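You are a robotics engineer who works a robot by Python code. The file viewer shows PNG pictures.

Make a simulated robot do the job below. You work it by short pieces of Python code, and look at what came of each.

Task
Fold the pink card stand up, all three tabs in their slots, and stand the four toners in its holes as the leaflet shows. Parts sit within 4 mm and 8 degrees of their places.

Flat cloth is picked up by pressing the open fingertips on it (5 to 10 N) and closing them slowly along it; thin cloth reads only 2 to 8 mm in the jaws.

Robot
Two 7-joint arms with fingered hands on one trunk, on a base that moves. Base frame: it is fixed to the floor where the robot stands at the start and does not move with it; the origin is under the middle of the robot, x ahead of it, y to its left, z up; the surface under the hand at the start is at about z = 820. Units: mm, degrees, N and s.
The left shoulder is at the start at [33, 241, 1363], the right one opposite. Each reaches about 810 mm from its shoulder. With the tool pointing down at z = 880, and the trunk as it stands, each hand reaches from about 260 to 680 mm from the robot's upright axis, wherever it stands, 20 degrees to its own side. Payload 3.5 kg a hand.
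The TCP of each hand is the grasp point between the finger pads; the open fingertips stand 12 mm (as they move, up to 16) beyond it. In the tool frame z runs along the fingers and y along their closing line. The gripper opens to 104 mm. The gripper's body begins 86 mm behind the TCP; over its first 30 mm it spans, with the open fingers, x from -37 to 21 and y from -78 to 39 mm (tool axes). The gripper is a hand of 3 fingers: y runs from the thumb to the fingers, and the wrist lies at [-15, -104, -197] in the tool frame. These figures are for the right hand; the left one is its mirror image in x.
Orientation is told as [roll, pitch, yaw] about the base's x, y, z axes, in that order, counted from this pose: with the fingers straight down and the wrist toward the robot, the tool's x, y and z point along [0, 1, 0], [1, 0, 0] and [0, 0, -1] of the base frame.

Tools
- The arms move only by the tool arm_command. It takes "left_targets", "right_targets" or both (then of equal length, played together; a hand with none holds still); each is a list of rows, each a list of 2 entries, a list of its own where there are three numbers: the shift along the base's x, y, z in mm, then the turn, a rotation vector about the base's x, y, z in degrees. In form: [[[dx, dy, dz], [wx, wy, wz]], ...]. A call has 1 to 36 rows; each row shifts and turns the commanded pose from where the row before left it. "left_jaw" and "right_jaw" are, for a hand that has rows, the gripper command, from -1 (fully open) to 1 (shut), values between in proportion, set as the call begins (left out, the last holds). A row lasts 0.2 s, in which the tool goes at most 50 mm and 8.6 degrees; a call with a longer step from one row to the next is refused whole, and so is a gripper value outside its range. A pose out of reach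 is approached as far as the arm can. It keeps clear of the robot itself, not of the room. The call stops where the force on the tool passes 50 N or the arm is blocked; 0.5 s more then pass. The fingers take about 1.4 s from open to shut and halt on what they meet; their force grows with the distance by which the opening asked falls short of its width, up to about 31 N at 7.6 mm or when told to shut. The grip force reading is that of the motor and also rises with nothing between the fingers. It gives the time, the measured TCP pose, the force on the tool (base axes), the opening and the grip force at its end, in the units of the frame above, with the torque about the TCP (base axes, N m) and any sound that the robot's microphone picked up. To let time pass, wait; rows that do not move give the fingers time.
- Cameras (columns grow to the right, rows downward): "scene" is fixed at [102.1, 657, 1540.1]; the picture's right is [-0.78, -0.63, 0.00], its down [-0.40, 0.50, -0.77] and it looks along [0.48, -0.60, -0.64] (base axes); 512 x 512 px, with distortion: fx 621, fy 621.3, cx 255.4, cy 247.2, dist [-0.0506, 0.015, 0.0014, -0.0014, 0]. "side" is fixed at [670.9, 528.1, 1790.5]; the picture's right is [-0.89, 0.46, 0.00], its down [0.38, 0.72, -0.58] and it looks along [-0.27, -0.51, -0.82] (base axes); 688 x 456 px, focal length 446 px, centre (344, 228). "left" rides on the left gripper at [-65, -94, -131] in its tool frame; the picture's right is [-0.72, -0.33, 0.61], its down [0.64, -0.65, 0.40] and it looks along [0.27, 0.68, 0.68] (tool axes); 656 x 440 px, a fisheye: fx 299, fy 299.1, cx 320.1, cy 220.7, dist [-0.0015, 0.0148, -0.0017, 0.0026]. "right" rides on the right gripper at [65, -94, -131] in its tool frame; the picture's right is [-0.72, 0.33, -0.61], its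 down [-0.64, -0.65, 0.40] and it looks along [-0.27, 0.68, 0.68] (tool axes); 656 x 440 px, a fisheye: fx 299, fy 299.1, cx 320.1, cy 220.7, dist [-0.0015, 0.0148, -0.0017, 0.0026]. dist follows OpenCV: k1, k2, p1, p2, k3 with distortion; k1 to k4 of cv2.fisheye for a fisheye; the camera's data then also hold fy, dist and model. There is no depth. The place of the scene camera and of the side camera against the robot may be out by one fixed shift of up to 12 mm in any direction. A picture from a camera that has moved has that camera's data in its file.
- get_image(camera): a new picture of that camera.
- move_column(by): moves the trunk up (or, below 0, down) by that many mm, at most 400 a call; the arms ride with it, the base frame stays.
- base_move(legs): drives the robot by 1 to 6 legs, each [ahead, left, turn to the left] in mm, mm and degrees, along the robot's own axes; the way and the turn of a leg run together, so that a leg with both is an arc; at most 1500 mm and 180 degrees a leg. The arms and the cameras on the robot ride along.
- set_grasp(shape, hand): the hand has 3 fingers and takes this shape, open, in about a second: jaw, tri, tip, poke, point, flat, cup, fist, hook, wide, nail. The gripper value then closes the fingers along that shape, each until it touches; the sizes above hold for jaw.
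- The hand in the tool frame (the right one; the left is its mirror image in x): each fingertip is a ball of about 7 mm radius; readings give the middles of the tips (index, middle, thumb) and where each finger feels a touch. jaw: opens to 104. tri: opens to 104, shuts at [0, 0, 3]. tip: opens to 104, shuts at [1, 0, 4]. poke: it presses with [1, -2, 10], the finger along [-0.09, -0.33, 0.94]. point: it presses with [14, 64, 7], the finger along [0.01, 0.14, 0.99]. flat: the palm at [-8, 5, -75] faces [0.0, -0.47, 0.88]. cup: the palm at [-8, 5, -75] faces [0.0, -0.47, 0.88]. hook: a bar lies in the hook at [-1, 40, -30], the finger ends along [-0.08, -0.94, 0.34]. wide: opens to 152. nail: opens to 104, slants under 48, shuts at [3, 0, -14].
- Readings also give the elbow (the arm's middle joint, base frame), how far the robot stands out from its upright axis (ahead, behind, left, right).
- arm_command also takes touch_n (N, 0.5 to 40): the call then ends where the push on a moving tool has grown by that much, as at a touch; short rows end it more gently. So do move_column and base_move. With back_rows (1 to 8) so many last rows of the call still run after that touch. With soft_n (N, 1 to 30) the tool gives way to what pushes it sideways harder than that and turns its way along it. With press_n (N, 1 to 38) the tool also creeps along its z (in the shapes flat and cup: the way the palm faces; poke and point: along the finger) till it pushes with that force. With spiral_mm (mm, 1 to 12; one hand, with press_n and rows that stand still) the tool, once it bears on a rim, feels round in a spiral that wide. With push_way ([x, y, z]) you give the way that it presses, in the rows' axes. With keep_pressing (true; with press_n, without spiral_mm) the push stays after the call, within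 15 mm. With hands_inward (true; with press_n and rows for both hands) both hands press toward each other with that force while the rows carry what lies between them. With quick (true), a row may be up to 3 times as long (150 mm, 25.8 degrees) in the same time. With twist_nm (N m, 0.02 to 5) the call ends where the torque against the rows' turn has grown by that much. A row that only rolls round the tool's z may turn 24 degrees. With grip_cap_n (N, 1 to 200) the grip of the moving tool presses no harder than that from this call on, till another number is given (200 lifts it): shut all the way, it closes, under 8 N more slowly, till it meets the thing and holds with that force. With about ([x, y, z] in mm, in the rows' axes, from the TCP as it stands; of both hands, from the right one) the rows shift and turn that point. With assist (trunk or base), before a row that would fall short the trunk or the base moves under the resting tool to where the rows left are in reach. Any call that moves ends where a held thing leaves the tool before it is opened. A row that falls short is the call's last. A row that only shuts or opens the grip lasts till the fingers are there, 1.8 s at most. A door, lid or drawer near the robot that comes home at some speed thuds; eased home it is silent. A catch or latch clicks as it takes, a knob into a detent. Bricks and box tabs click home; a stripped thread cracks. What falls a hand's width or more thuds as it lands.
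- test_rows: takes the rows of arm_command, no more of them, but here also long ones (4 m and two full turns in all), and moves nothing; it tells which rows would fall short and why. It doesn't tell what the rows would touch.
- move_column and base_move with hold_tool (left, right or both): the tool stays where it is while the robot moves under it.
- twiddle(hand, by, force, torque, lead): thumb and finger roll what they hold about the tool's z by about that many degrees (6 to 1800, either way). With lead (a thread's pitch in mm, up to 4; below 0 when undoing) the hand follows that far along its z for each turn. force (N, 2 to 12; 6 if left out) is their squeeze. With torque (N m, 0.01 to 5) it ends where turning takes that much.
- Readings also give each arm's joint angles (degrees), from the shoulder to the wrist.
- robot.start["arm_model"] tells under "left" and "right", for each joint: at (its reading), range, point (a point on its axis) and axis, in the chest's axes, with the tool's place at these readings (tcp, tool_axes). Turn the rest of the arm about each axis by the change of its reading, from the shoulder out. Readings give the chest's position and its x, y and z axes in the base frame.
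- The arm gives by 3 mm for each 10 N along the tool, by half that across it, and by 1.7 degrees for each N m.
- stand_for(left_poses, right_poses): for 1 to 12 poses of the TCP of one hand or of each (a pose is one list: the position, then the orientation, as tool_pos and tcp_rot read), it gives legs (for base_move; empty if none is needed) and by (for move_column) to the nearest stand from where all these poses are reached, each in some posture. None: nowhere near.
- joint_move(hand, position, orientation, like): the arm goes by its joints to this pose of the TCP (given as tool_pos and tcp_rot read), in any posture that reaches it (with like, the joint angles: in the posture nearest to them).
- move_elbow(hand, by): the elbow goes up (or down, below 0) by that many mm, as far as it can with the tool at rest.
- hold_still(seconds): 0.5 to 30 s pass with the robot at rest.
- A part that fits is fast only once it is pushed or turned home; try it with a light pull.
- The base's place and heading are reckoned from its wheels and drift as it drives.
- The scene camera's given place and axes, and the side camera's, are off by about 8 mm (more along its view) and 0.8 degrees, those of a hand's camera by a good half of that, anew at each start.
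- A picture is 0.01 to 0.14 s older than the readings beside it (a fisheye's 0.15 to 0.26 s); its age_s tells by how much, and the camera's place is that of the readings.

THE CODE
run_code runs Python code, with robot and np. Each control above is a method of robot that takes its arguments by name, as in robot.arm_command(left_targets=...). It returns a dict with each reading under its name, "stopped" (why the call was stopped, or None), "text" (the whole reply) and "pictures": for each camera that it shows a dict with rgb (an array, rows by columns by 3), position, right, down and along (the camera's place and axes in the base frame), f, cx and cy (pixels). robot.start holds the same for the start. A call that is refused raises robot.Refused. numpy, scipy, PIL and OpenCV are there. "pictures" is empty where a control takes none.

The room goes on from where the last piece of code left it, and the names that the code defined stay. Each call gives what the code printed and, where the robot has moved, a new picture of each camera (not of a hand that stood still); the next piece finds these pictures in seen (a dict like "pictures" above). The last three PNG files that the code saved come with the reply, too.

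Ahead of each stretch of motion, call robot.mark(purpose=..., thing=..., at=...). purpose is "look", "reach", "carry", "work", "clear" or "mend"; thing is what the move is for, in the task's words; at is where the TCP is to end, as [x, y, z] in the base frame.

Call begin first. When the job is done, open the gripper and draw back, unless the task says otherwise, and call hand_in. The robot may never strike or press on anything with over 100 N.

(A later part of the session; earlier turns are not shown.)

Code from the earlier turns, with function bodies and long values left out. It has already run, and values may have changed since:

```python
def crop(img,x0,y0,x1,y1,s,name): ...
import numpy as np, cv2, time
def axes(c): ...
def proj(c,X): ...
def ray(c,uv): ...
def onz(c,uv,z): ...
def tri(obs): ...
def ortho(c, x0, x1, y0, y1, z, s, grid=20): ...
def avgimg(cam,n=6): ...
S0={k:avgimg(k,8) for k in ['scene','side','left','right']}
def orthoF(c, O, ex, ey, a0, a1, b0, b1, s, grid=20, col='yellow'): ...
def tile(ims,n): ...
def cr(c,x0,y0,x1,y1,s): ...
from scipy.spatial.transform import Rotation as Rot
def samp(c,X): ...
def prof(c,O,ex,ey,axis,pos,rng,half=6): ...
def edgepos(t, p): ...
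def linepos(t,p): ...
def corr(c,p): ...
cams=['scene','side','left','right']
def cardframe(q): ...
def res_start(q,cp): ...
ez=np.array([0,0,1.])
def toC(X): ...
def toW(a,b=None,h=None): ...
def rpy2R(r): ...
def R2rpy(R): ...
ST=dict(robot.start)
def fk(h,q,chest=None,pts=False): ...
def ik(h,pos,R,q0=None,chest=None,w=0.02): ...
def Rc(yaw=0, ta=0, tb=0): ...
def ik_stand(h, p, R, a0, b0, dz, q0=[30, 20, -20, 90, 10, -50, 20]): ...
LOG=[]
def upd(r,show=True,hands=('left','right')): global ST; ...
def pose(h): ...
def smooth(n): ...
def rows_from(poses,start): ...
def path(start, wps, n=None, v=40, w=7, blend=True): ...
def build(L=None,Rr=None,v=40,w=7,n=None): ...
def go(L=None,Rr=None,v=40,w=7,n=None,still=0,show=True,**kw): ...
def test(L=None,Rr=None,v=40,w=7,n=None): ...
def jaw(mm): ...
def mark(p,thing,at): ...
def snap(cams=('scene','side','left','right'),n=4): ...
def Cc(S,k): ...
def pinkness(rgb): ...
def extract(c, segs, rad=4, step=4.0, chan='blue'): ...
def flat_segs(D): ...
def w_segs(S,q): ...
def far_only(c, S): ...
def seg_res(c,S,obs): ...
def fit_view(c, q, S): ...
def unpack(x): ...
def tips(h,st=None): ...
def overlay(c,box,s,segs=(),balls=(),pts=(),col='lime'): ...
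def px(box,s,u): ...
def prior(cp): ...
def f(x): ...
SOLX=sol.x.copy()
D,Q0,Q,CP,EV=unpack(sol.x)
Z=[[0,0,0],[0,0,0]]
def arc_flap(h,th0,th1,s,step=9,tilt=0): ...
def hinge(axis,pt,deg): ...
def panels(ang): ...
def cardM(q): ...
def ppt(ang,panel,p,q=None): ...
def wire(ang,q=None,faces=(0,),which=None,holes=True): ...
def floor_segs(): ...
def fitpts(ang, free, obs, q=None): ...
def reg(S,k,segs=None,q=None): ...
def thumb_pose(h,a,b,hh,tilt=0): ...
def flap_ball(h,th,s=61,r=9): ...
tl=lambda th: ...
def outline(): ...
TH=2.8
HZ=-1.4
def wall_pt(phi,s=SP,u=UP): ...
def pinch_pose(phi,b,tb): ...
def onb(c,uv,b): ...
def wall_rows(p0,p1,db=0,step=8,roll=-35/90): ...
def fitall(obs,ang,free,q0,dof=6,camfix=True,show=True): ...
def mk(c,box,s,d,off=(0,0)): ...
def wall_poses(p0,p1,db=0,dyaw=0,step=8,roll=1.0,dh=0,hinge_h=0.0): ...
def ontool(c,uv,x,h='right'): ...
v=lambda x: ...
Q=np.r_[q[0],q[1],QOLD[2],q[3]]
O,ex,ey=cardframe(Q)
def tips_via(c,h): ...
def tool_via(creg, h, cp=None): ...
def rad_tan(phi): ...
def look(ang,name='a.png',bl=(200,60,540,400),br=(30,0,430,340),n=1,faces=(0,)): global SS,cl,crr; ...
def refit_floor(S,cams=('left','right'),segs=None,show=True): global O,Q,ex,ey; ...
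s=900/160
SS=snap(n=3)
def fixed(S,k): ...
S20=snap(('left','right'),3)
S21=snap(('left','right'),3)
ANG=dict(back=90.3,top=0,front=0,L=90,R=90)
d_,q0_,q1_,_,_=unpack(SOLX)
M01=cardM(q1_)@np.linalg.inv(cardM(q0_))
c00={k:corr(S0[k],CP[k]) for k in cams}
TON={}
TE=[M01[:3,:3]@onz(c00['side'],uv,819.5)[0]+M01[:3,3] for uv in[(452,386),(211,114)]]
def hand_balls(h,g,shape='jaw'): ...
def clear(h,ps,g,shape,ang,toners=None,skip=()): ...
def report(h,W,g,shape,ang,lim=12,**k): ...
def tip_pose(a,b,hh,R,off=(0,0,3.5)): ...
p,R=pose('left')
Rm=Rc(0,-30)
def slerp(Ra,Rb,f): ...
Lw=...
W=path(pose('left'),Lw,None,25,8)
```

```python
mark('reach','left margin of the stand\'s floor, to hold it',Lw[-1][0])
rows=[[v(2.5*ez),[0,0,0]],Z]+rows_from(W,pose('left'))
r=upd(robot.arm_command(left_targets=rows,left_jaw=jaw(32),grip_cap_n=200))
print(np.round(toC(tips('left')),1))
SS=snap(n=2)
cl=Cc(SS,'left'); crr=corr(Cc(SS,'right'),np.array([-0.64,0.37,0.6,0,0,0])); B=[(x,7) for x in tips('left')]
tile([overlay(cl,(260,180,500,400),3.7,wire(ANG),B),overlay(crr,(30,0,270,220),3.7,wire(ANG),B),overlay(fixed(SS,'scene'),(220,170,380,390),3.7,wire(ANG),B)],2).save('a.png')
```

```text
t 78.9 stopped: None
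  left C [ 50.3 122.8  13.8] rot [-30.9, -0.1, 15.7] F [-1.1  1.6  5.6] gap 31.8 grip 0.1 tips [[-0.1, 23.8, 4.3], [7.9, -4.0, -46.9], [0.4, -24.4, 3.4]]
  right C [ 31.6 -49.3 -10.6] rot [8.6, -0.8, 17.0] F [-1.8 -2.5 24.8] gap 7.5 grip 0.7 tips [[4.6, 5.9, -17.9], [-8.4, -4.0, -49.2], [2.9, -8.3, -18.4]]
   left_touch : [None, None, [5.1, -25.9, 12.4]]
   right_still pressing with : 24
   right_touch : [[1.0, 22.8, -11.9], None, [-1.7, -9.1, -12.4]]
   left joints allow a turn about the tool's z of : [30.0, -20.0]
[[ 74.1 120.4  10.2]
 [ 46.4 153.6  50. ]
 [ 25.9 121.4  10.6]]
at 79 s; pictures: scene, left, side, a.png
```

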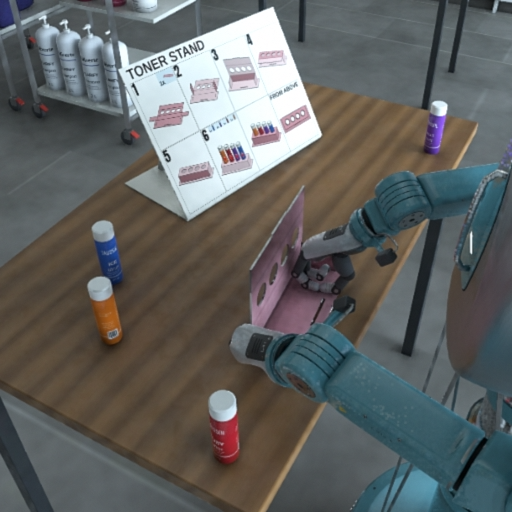

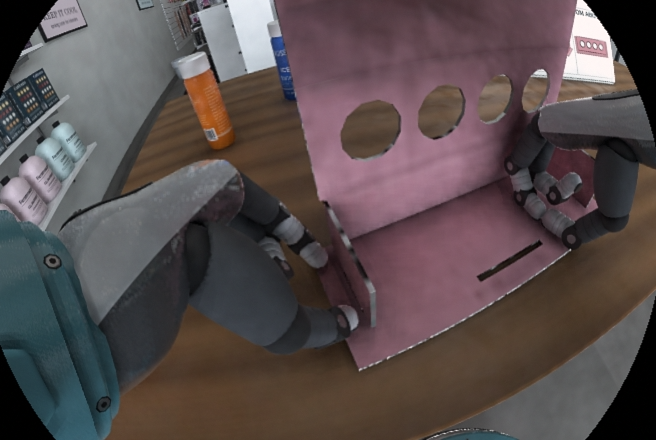

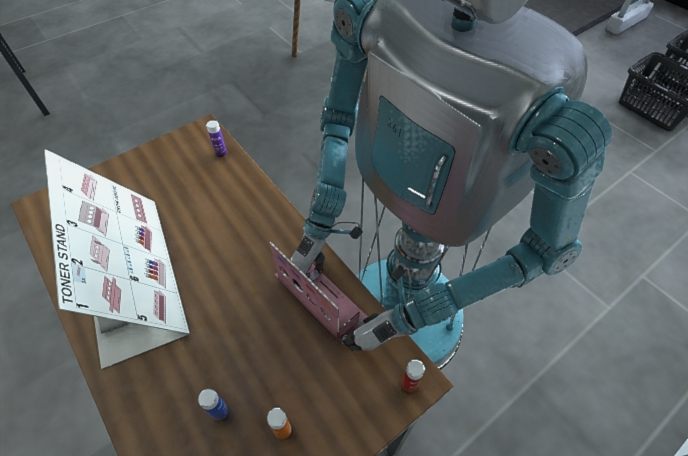

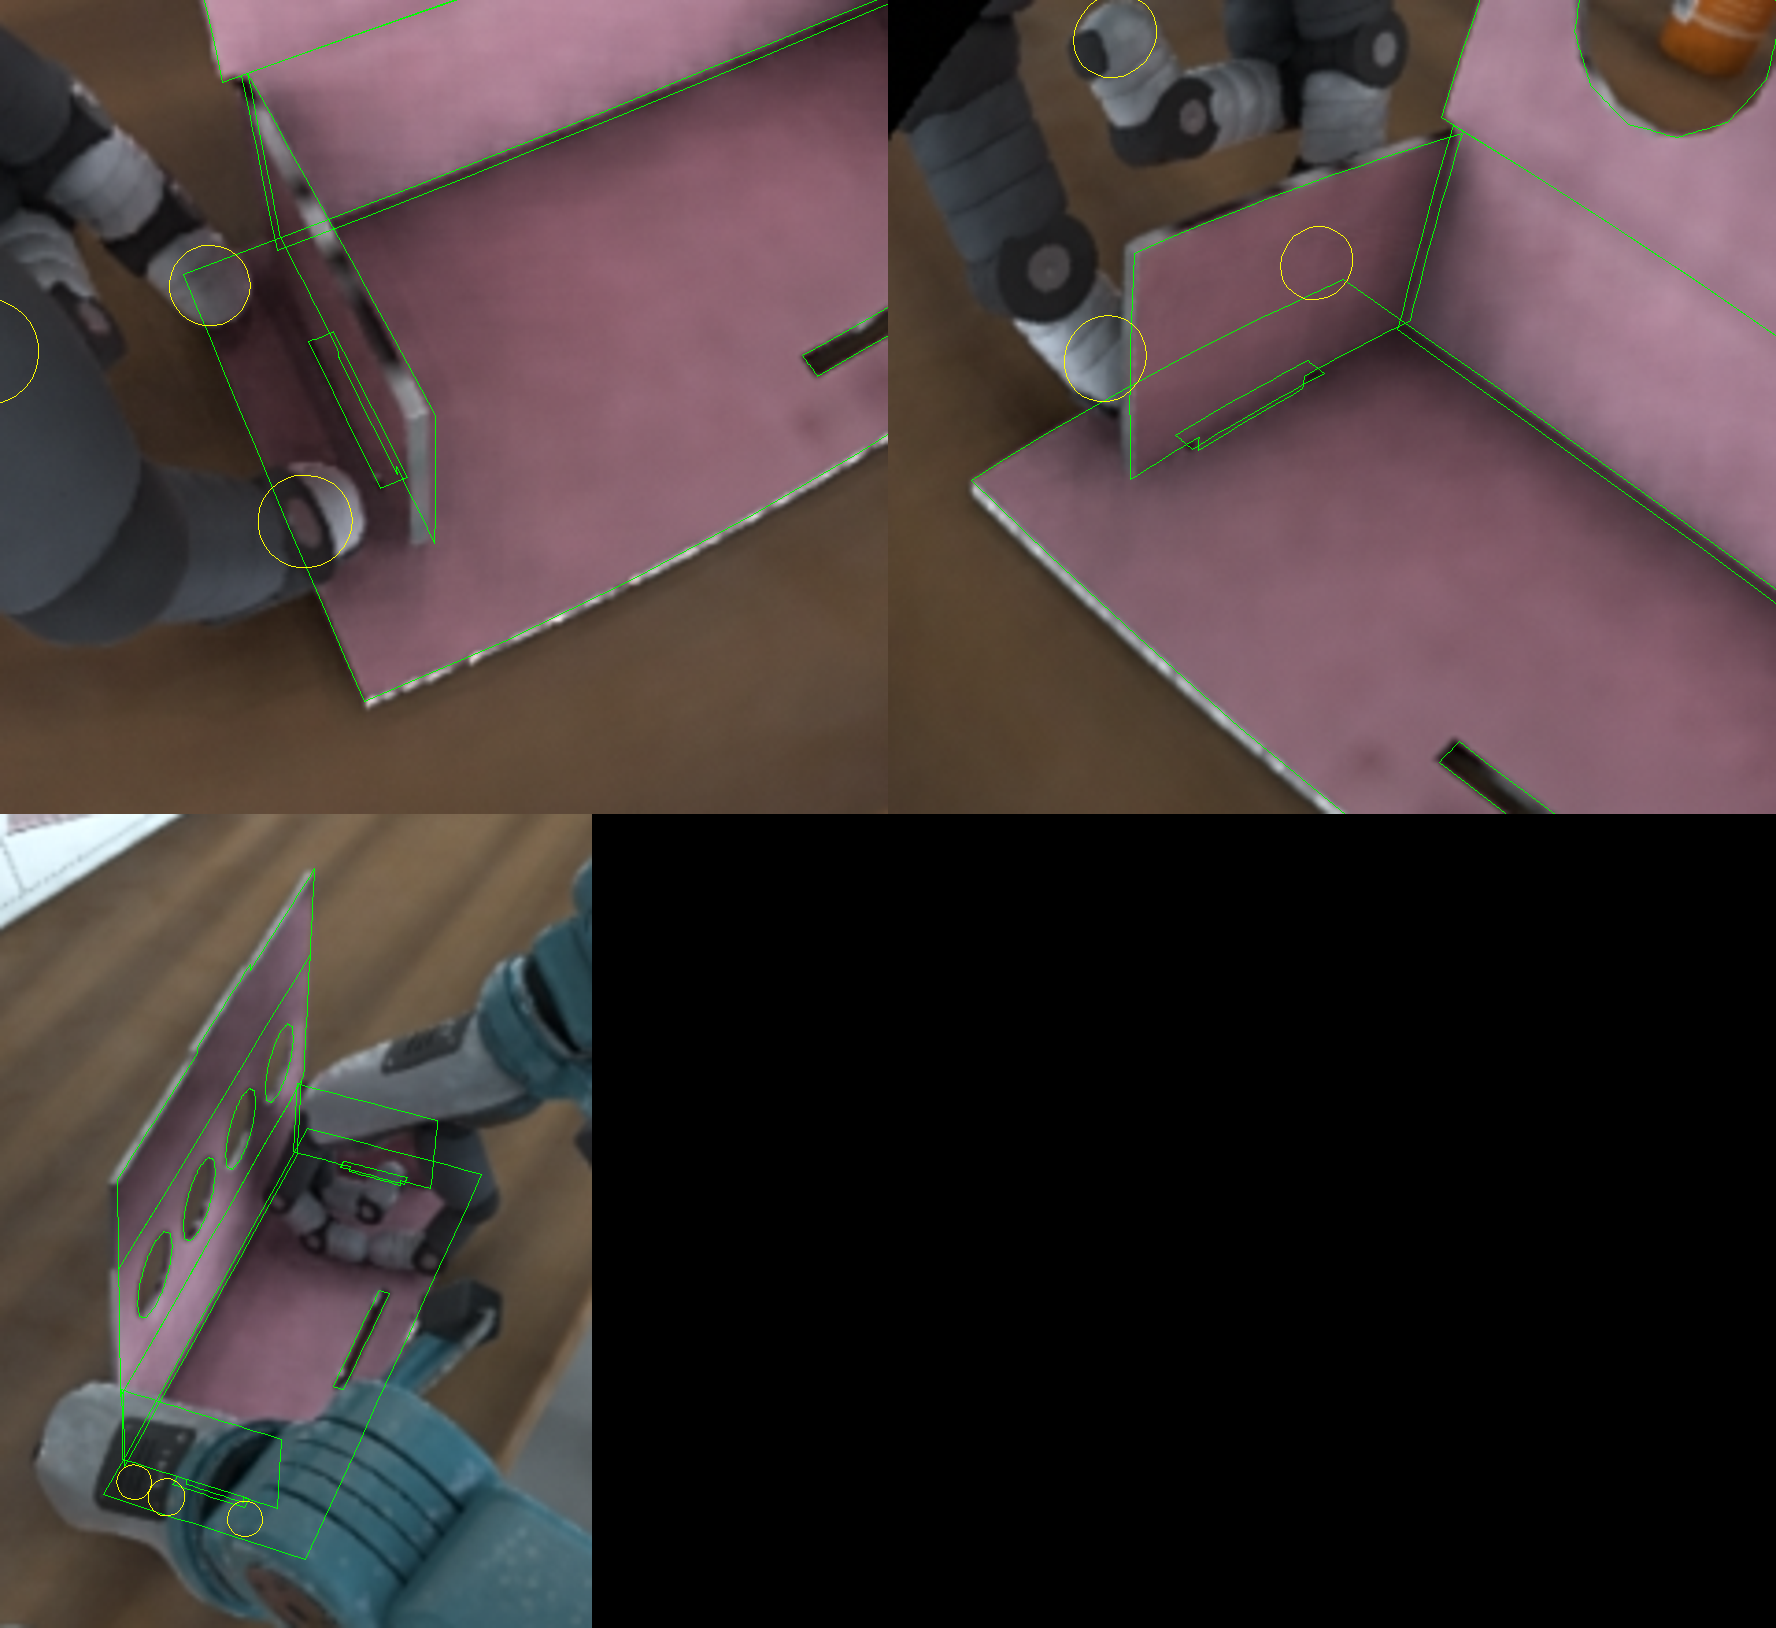

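```python
mark('work','hold the pink card stand by its left margin',toW(50,122,11))
r=upd(robot.arm_command(left_targets=[[[0,0,0],v(2.5*ey)]]+[Z]*4,press_n=22,push_way=[0,0,-1],keep_pressing=True),hands=('left',))
print(np.round(toC(tips('left')),1),[None if t is None else np.round(toC(pose('left')[0]+pose('left')[1]@t),1) for t in r['left_touch']],r['left_ft_torque'])
# plan phase A
def C2(al,ga,s,off):
    # point at s along the front (from crease 3), off outside its mid-plane; al, ga in degrees
    A=np.radians(al+ANG['back']-90); Bt=A+np.radians(ga); c2=np.array([D['cr1'],HZ+D['cr2']-D['cr1']])
    c3=c2+(D['cr3']-D['cr2'])*np.array([-np.sin(A),np.cos(A)])
    return c3+s*np.array([-np.sin(Bt),np.cos(Bt)])+off*np.array([np.cos(Bt),np.sin(Bt)])
BP=0
def fing_pose(a,hh,tb=0,b=None,t=58.5): return tip_pose(a,BP if b is None else b,hh,Rc(0,0,tb),(-2.5,t,3.5))
p,R=pose('right')
Rw=[(p+22*ez-8*ex,R),(toW(0,-45,70),Rc(0,6))]
W=path(pose('right'),Rw,None,30); report('right',W,8,'tip',ANG)
Rw2=[(toW(5,-25,150),Rc(0,3)),(toW(25,-10,190),Rc(0,1)),(toW(52,0,186),Rc(0)),fing_pose(104,138)]
W2=path(Rw[-1],Rw2,None,30); report('right',W2,104,'jaw',ANG)
print(robot.test_rows(right_targets=rows_from(W+W2,pose('right')))['text'])
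```

```text
t 80.4 stopped: None
  left C [ 56.9 122.   10.2] rot [-31.4, 1.1, 15.8] F [ 0.9  3.5 17.4] gap 28.6 grip 0.0 tips [[-2.1, 13.1, 0.5], [8.7, -2.8, -50.8], [-1.9, -10.9, 0.5]]
   left_mean force : [0.44, 2.91, 18.57]
   left_still pressing with : 22
   left_touch : [[3.3, 12.0, 9.3], None, [3.3, -11.0, 8.7]]
   right_mean force : [-1.19, -2.54, 24.76]
   right_still pressing with : 24
   right_touch : [[0.7, 7.0, -12.1], None, [-1.8, -9.2, -11.2]]
   left joints allow a turn about the tool's z of : [200.0, -20.0]
[[ 70.  119.9  10.6]
 [ 54.8 155.8  49.1]
 [ 46.  120.1  11. ]] [array([ 68.7, 119.9,   0.3]), None, array([ 45.7, 120.2,   1.3])] [0.02, -0.05, 0.02]
0 [ 21. -49.  16.] {'floor': 5.4, 'table': 8.0}
1 [ 11. -47.  43.] {}
2 [  0. -45.  70.] {}
0 [  1. -41.  84.] {'top': 10.2, 'front': 9.4}
1 [  2. -36. 104.] {'top': 11.0, 'front': 8.1}
2 [  4. -30. 129.] {'front': 6.5}
3 [  7. -23. 154.] {'front': 6.1}
4 [ 19. -14. 178.] {'front': 4.0}
5 [ 38.  -5. 188.] {}
6 [ 51.   1. 177.] {}
7 [ 48.   2. 156.] {}
8 [ 46.   2. 142.] {'front': 11.0}
every row is in reach
right fingertips at the last pose, as now bent (base frame): [[489.0, 74.0, 969.0], [484.0, 59.0, 1001.0], [476.0, 68.0, 971.0]]
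at 80 s; pictures: scene, left, side
```

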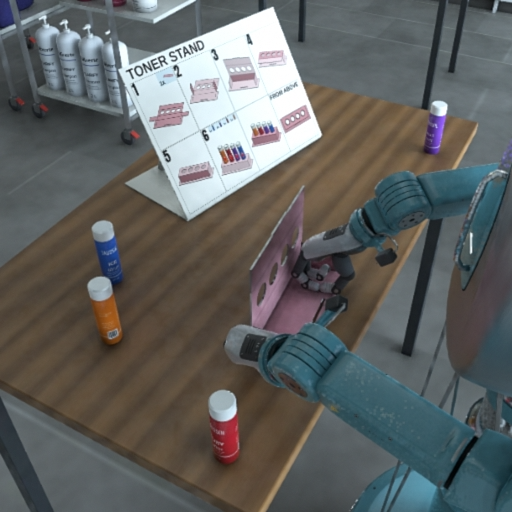

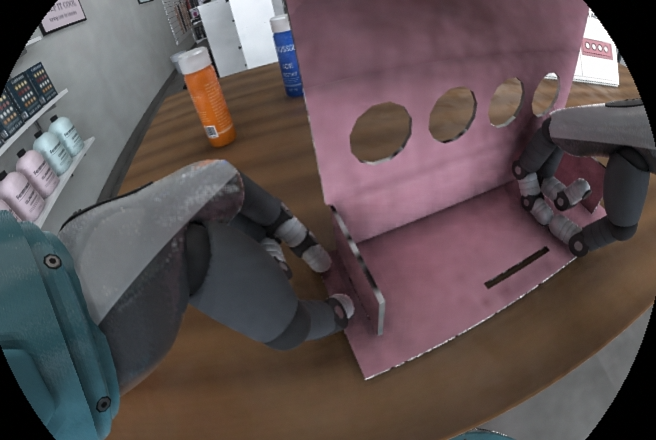

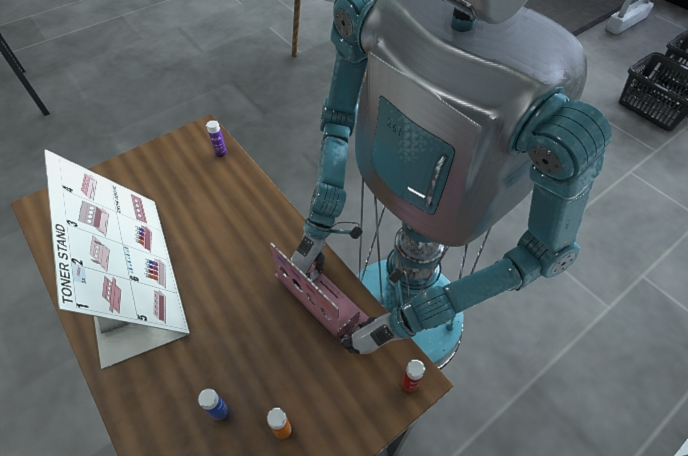

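```python
BP=35
Rw=[(p+24*ez-8*ex,R),(toW(-4,-42,70),Rc(0,6))]
Rw2=[(toW(-4,-10,150),Rc(0,3)),(toW(10,12,194),Rc(0,1)),(toW(48,30,192),Rc(0)),fing_pose(102,140)]
W2=path(Rw[-1],Rw2,None,30); report('right',W2,104,'jaw',ANG)
t=robot.test_rows(right_targets=rows_from(path(pose('right'),Rw,None,30)+W2,pose('right'))); print(t['text'])
if 'every row' in t['text']:
    mark('reach','top panel of the pink card stand',Rw2[-1][0])
    rows=rows_from(path(pose('right'),Rw,4),pose('right')); rows[0][0][2]+=6
    r=upd(robot.arm_command(right_targets=rows,right_jaw=jaw(20)),hands=('right',))
    upd(robot.set_grasp(shape='jaw',hand='right'),False)
    r=go(None,Rw2,v=30); print(np.round(toC(tips('right')),1),r['right_joint angles'])
SS=snap(n=2); cl=Cc(SS,'left'); crr=Cc(SS,'right'); B=[(x,7) for x in tips('right')]
tile([overlay(cl,(260,0,656,400),2.2,wire(ANG),B),overlay(crr,(60,60,460,440),2.2,wire(ANG),B)],2).save('a.png')
```

```text
0 [ -4. -37.  84.] {}
1 [ -4. -29. 102.] {}
2 [ -4. -20. 125.] {}
3 [ -4. -10. 150.] {}
4 [  4.   2. 174.] {}
5 [ 15.  14. 194.] {}
6 [ 39.  26. 192.] {}
7 [ 47.  32. 178.] {}
8 [ 45.  35. 158.] {'front': 10.4}
9 [ 44.  37. 144.] {'front': 9.0}
every row is in reach
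right fingertips at the last pose, as now bent (base frame): [[478.0, 107.0, 971.0], [472.0, 92.0, 1003.0], [465.0, 101.0, 972.0]]
t 82.7 stopped: None
  right C [ -7.  -44.5  63.8] rot [5.1, 1.3, 15.8] F [-0.3  0.1  0.5] gap 20.0 grip 0.0 tips [[3.0, 17.1, -13.6], [-9.4, -3.8, -47.3], [1.6, -18.4, -15.1]]
   left_still pressing with : 22
   left_touch : [[5.5, 32.0, 12.2], None, [7.8, -27.4, 11.4]]
   right joints allow a turn about the tool's z of : [20.0, -270.0]
t 88.6 stopped: None
  right C [ 45.   40.1 145.6] rot [0.1, -0.2, 15.9] F [ 0.2 -0.1  0. ] gap 98.1 grip 0.1 tips [[5.3, 59.4, 2.6], [-10.5, 58.8, 3.7], [-0.3, -59.5, 1.0]]
   left_still pressing with : 22
   left_touch : [[5.0, 22.6, 11.2], None, [4.7, -24.3, 11.9]]
   right joints allow a turn about the tool's z of : [80.0, -80.0]
[[104.4  45.4 143.2]
 [103.8  29.6 142.1]
 [-14.5  39.7 144.4]] [75.3, 6.9, -102.4, 113.7, 31.8, -95.3, 106.4]
at 89 s; pictures: scene, right, left, side, a.png
```

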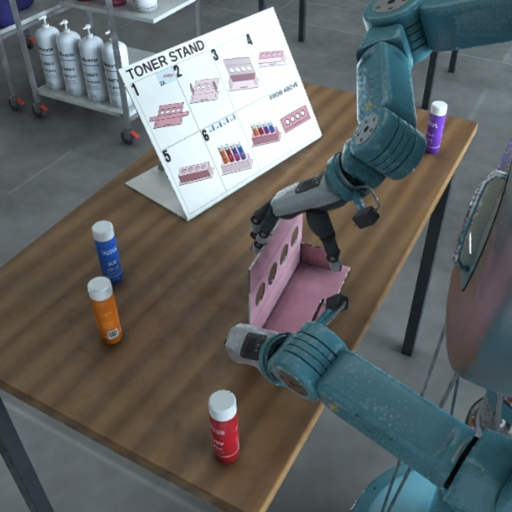

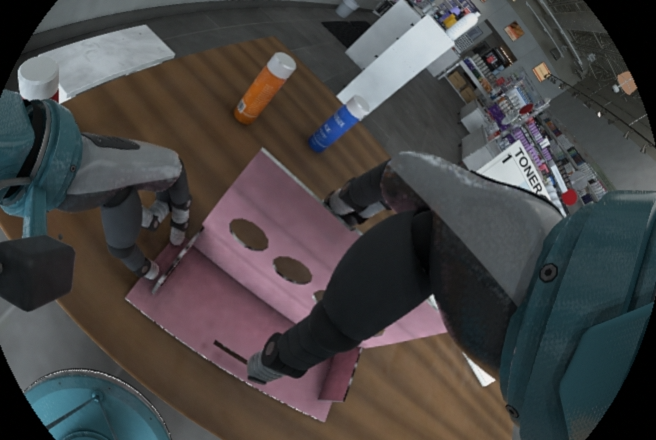

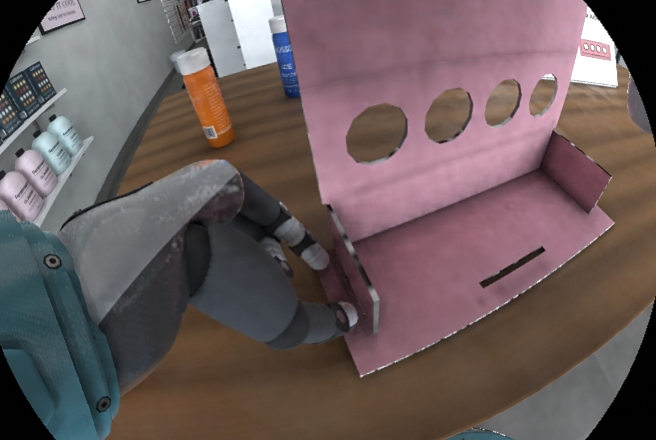

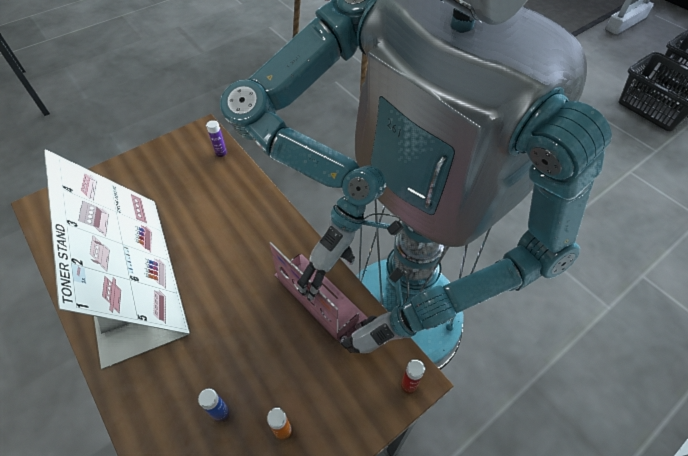

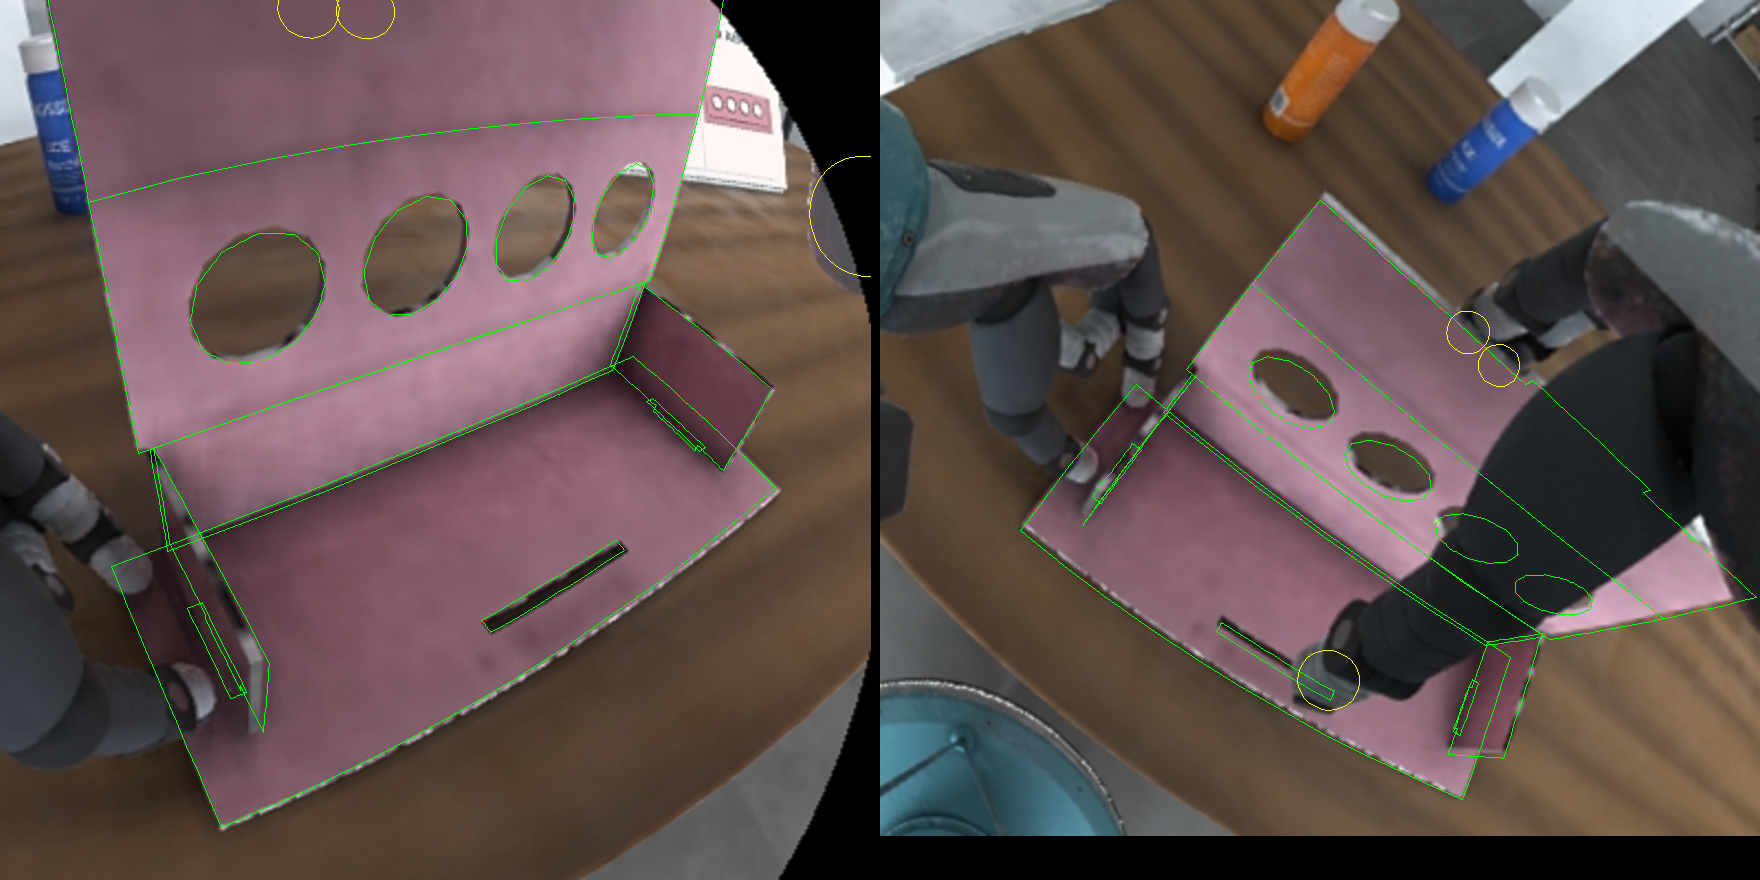

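```python
for l in LOG[-5:]: print(l['time_s'],np.round(toC(l['left_tool_pos']),1),l['left_force'],l['left_finger_gap'],l['left_grasp_force'],l['left_fingertips'],l.get('left_touch'))
def phaseA(al):
    s=26-11*al/90; ga=7*min(1,al/30); return C2(al,ga,s,8.6)
als=[0,6,15,25,36,47,58,68,77,84,88]
WA=[fing_pose(*phaseA(al),tb=0) for al in als]
print(robot.test_rows(right_targets=rows_from(WA,pose('right')))['text'])
report('right',WA,104,'jaw',[{**ANG,'top':al,'front':7*min(1,al/30)} for al in als],lim=15)
def handdist(psR,gR,psL=None,gL=32,shR='jaw',shL='tip'):
    psL=pose('left') if psL is None else psL
    P,r=hand_balls('right',gR,shR); P2,r2=hand_balls('left',gL,shL); X=psR[0]+P@psR[1].T; Y=psL[0]+P2@psL[1].T
    return round(float((np.linalg.norm(X[:,None]-Y[None],axis=2)-r[:,None]-r2[None]).min()),1)
print([handdist(w,104) for w in WA])
```

```text
78.9 [ 50.3 122.8  13.8] [-1.5, 1.2, 5.6] 31.8 0.1 [[-0.1, 23.8, 4.3], [7.9, -4.0, -46.9], [0.4, -24.4, 3.4]] [None, None, [5.1, -25.9, 12.4]]
80.4 [ 56.9 122.   10.2] [-0.1, 3.6, 17.4] 28.6 0.0 [[-2.1, 13.1, 0.5], [8.7, -2.8, -50.8], [-1.9, -10.9, 0.5]] [[3.3, 12.0, 9.3], None, [3.3, -11.0, 8.7]]
82.7 [ 53.7 120.5  14.4] [-6.3, -2.3, 22.4] 33.8 0.0 [[0.3, 28.6, 4.3], [9.6, -4.7, -47.2], [2.2, -24.8, 2.3]] [[5.5, 32.0, 12.2], None, [7.8, -27.4, 11.4]]
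83.6 [ 53.7 119.7  13.9] [2.5, -2.3, 18.6] 36.7 0.2 [[0.3, 26.3, 4.4], [9.6, -4.7, -47.2], [0.2, -22.8, 1.6]] [[6.0, 30.4, 11.0], None, None]
88.6 [ 57.  122.2  13.2] [0.8, 1.3, 24.0] 30.1 0.0 [[-0.5, 22.6, 4.7], [9.6, -4.7, -47.2], [0.2, -21.7, 2.7]] [[5.0, 22.6, 11.2], None, [4.7, -24.3, 11.9]]
right hand would fall short: row 4, 5, 6, 7, 8, 9, 10 (row 4: the arm would meet the robot's body; short by 11.0 mm and 0.0 degrees; the last pose is in reach with the trunk moved by 100.0 mm; with assist the robot looks for a place from which the rows are in reach)
right fingertips at the last pose, as now bent (base frame): [[432.0, 95.0, 875.0], [436.0, 78.0, 874.0], [320.0, 57.0, 878.0]]
0 [ 36.  37. 145.] {'front': 1.6}
1 [ 25.  37. 144.] {'front': 1.6}
2 [ 10.  38. 142.] {'front': 1.4}
3 [ -7.  38. 136.] {'front': 1.2}
4 [-22.  38. 126.] {'top': 14.9, 'front': 0.9}
5 [-35.  37. 115.] {'top': 13.4, 'front': 0.6}
6 [-46.  38. 101.] {'top': 12.0, 'front': 0.3}
7 [-53.  38.  87.] {'top': 10.8, 'front': 0.1}
8 [-57.  38.  74.] {'top': 9.7, 'front': -0.2}
9 [-58.  38.  63.] {'top': 8.9, 'front': -0.3}
10 [-59.  38.  57.] {'top': 8.5, 'front': -0.4}
[68.8, 68.6, 70.2, 72.9, 74.3, 68.4, 62.5, 58.9, 57.2, 56.9, 57.2]
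at 89 s; pictures: scene, side
```

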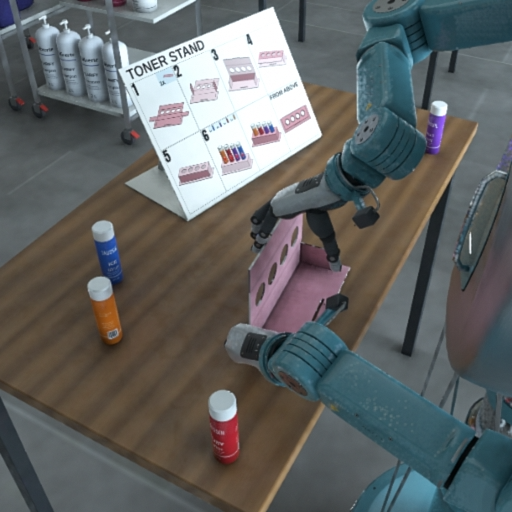

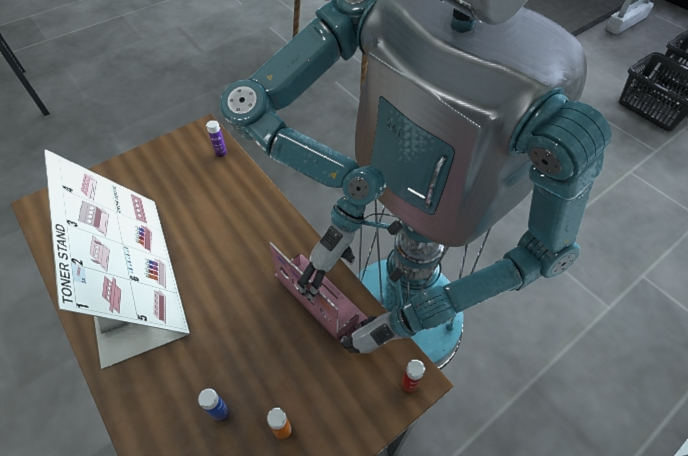

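```python
def fing_pose2(a,hh,b,tb,yaw,t=58.5): return tip_pose(a,b,hh,Rc(yaw,0,tb),(-2.5,t,3.5))
for tbm,yawm,bm in[(25,0,35),(20,15,35),(15,25,35),(10,35,35),(25,10,20)]:
    fs=[min(1,al/60) for al in als]
    WA=[fing_pose2(*phaseA(al),35+(bm-35)*f,tbm*f,yawm*f) for al,f in zip(als,fs)]
    t=robot.test_rows(right_targets=rows_from(WA,pose('right')))['text']; print(tbm,yawm,bm,t.split('\n')[0][:200])
    qq=ST['right_joint angles']; js=[]
    for w in WA: qq,e=ik('right',*w,qq); js.append(np.round(qq[5]))
    print('   ',js,np.round(qq),np.round(toC(WA[-1][0]+WA[-1][1]@[-15,-104,-197])))
```

```text
25 0 35 every row is in reach
    [np.float64(-97.0), np.float64(-97.0), np.float64(-98.0), np.float64(-98.0), np.float64(-97.0), np.float64(-96.0), np.float64(-94.0), np.float64(-93.0), np.float64(-92.0), np.float64(-91.0), np.float64(-90.0)] [  65.    8. -100.  111.   47.  -90.  102.] [-63.  22. 304.]
20 15 35 every row is in reach
    [np.float64(-97.0), np.float64(-96.0), np.float64(-95.0), np.float64(-94.0), np.float64(-91.0), np.float64(-87.0), np.float64(-83.0), np.float64(-82.0), np.float64(-81.0), np.float64(-80.0), np.float64(-79.0)] [  68.   16. -105.  118.   39.  -79.   94.] [-76. -19. 295.]
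15 25 35 every row is in reach
    [np.float64(-97.0), np.float64(-96.0), np.float64(-94.0), np.float64(-91.0), np.float64(-87.0), np.float64(-81.0), np.float64(-75.0), np.float64(-74.0), np.float64(-73.0), np.float64(-72.0), np.float64(-71.0)] [  69.   19. -110.  121.   32.  -71.   89.] [-85. -45. 284.]
10 35 35 every row is in reach
    [np.float64(-97.0), np.float64(-95.0), np.float64(-92.0), np.float64(-88.0), np.float64(-82.0), np.float64(-75.0), np.float64(-67.0), np.float64(-65.0), np.float64(-65.0), np.float64(-64.0), np.float64(-64.0)] [  72.   23. -115.  123.   25.  -64.   84.] [-89. -68. 273.]
25 10 20 every row is in reach
    [np.float64(-97.0), np.float64(-96.0), np.float64(-96.0), np.float64(-94.0), np.float64(-92.0), np.float64(-89.0), np.float64(-85.0), np.float64(-84.0), np.float64(-83.0), np.float64(-82.0), np.float64(-81.0)] [  67.   17. -102.  116.   46.  -81.   93.] [-58. -21. 302.]
at 89 s; pictures: scene, side
```

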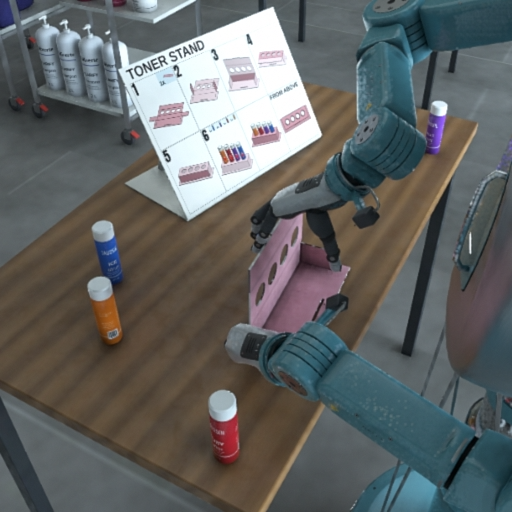

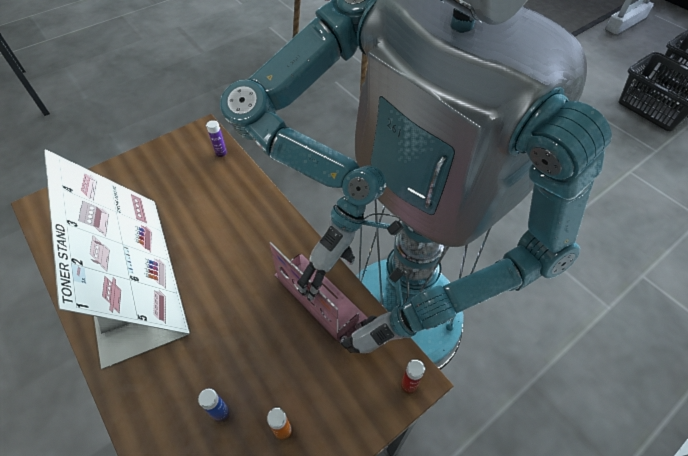

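```python
mark('work','fold the top of the pink card stand over',toW(-50,37,80))
r=upd(robot.arm_command(left_targets=[Z]*4,left_jaw=1,grip_cap_n=10,press_n=20,push_way=[0,0,-1],keep_pressing=True),hands=('left',))
fs=[min(1,al/60) for al in als]
WA=[fing_pose2(*phaseA(al),35,25*f,0) for al,f in zip(als,fs)]
r=upd(robot.arm_command(right_targets=rows_from(WA[:6],pose('right'))))
SS=snap(n=1); cl=Cc(SS,'left'); crr=Cc(SS,'right'); a={**ANG,'top':47,'front':7}
tile([overlay(cl,(260,0,656,400),2.2,wire(a)),overlay(crr,(60,60,460,440),2.2,wire(a))],2).save('a.png')
```

```text
t 89.9 stopped: None
  left C [ 59.1 122.7  13.6] rot [-31.4, 0.7, 16.2] F [ 6.9  2.6 18.9] gap 8.7 grip 0.0 tips [[-1.6, 17.7, 4.4], [9.6, -4.7, -47.2], [-1.4, -7.8, 2.2]]
   left_mean force : [2.65, 3.0, 19.96]
   left_still pressing with : 20
   left_touch : [[4.3, 20.6, 12.4], None, None]
   right_mean force : [0.13, -0.06, -0.28]
   left joints allow a turn about the tool's z of : [200.0, -20.0]
t 91.7 stopped: None
  left C [ 54.5 120.6  11. ] rot [-31.8, 1.4, 15.7] F [ 2.  -2.1 21.3] gap 0.0 grip 10.0 tips [[-1.1, 6.3, 3.7], [8.6, -3.4, -56.9], [0.2, -3.8, 1.8]]
  right C [-30.3  35.5 136.4] rot [0.2, 19.1, 16.1] F [1.9 0.7 2.5] gap 95.4 grip 0.0 tips [[6.2, 57.9, 3.2], [-10.5, 58.8, 3.7], [-0.3, -59.5, 1.0]]
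   left_still pressing with : 20
   right_touch : [[6.5, 55.9, 7.4], [-10.8, 55.1, 8.0], None]
   right joints allow a turn about the tool's z of : [90.0, -240.0]
at 92 s; pictures: scene, right, left, side, a.png
```

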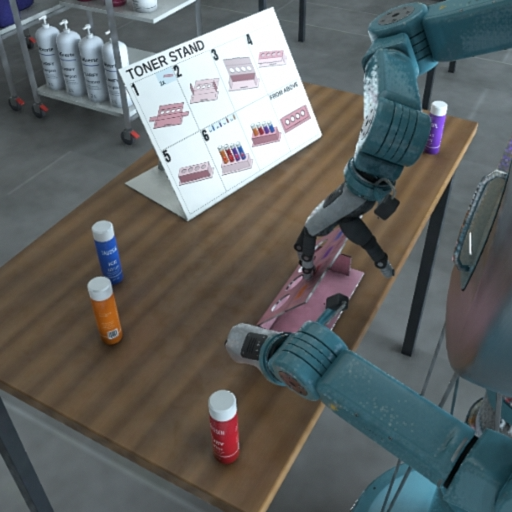

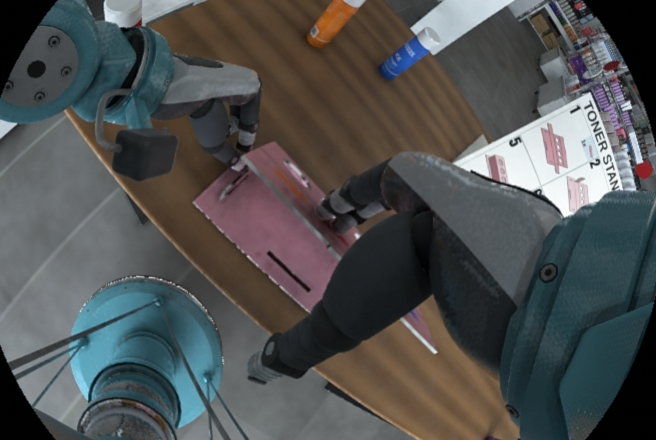

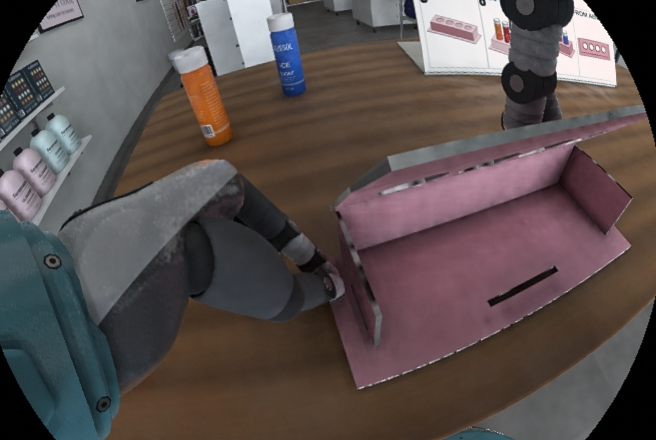

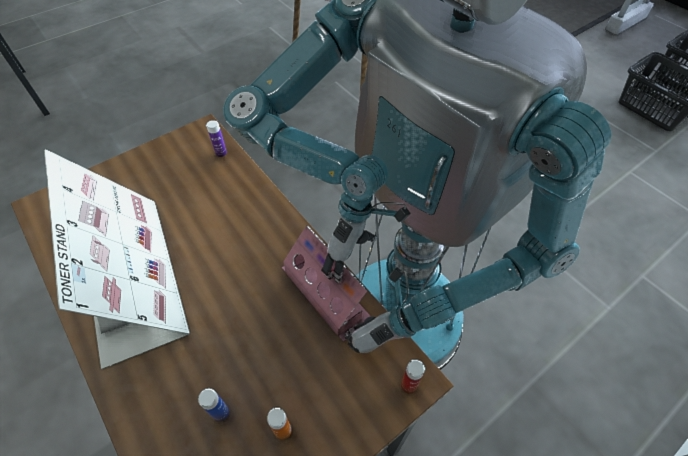

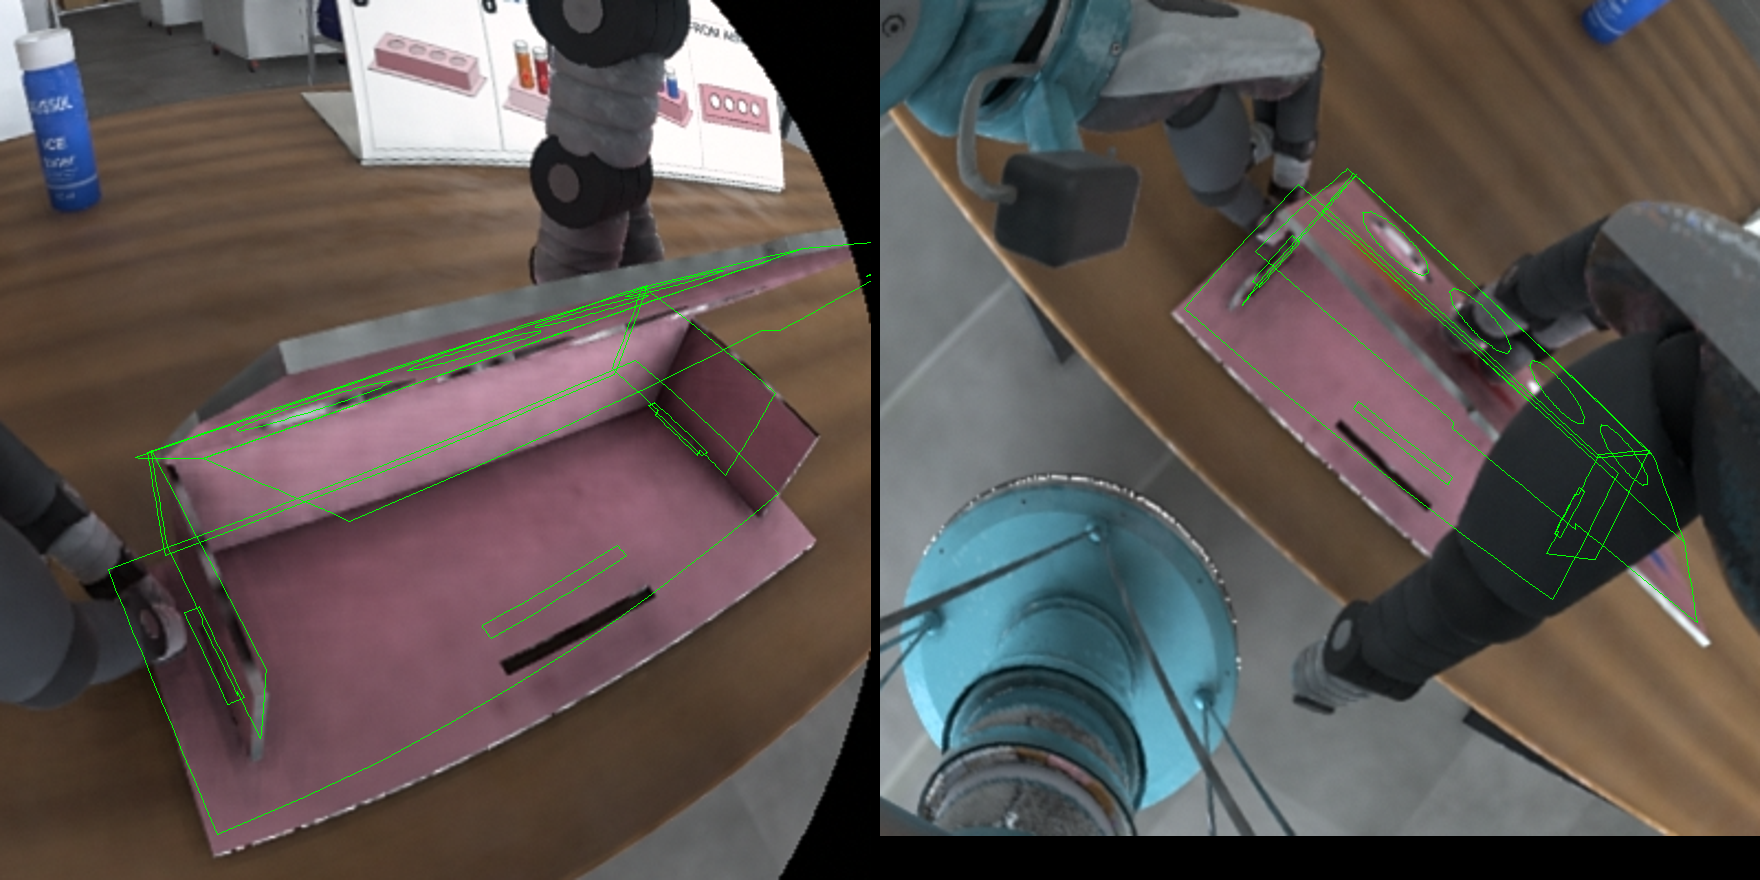

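```python
obs=mk(cl,(260,0),2.2,dict(fl=(213,852),fr=(815,538),sfl=(503,668),sfr=(650,591),farl=(288,372),c2l=(160,462),Rf=(819,434),Lf=(255,680),c3l=(200,418)))+mk(crr,(60,60),2.2,dict(fl=(293,313),sfl=(459,425),sfr=(548,508),farl=(410,232),farr=(826,646),c2l=(470,178)))
q,a=fitall(obs,{**ANG,'top':40,'front':5},['top','front'],Q,dof=3)
Q=q[:4]; O,ex,ey=cardframe(Q); ANG=a; cl,crr=refit_floor(SS)
print('left tips',np.round(toC(tips('left')),1),'right tips',np.round(toC(tips('right')),1)); print(np.round(toC(np.array(TE))),Q)
tile([overlay(cl,(260,0,656,400),2.2,wire(a)),overlay(crr,(160,90,460,380),3,wire(a))],2).save('a.png')
```

```text
origin C [-13.3   3.3   0. ] dyaw -4.9 tilt [0. 0.] {'back': 90.3, 'top': 39.7, 'front': 4.6, 'L': 90, 'R': 90} rms 2.57
card moved [-0.9  0.2  0. ] 0.51
left tips [[ 65.9 119.6   8.3]
 [ 54.4 159.   54.9]
 [ 55.7 121.    9.5]] right tips [[ 34.5  41.1 114.5]
 [ 36.5  24.5 113.6]
 [-74.8  25.7 154.9]]
[[ -32.  345.   -3.]
 [ -64. -746.   -3.]] [429.36383187  54.21106391 822.29700877  11.4326005 ]
at 92 s; pictures: a.png
```

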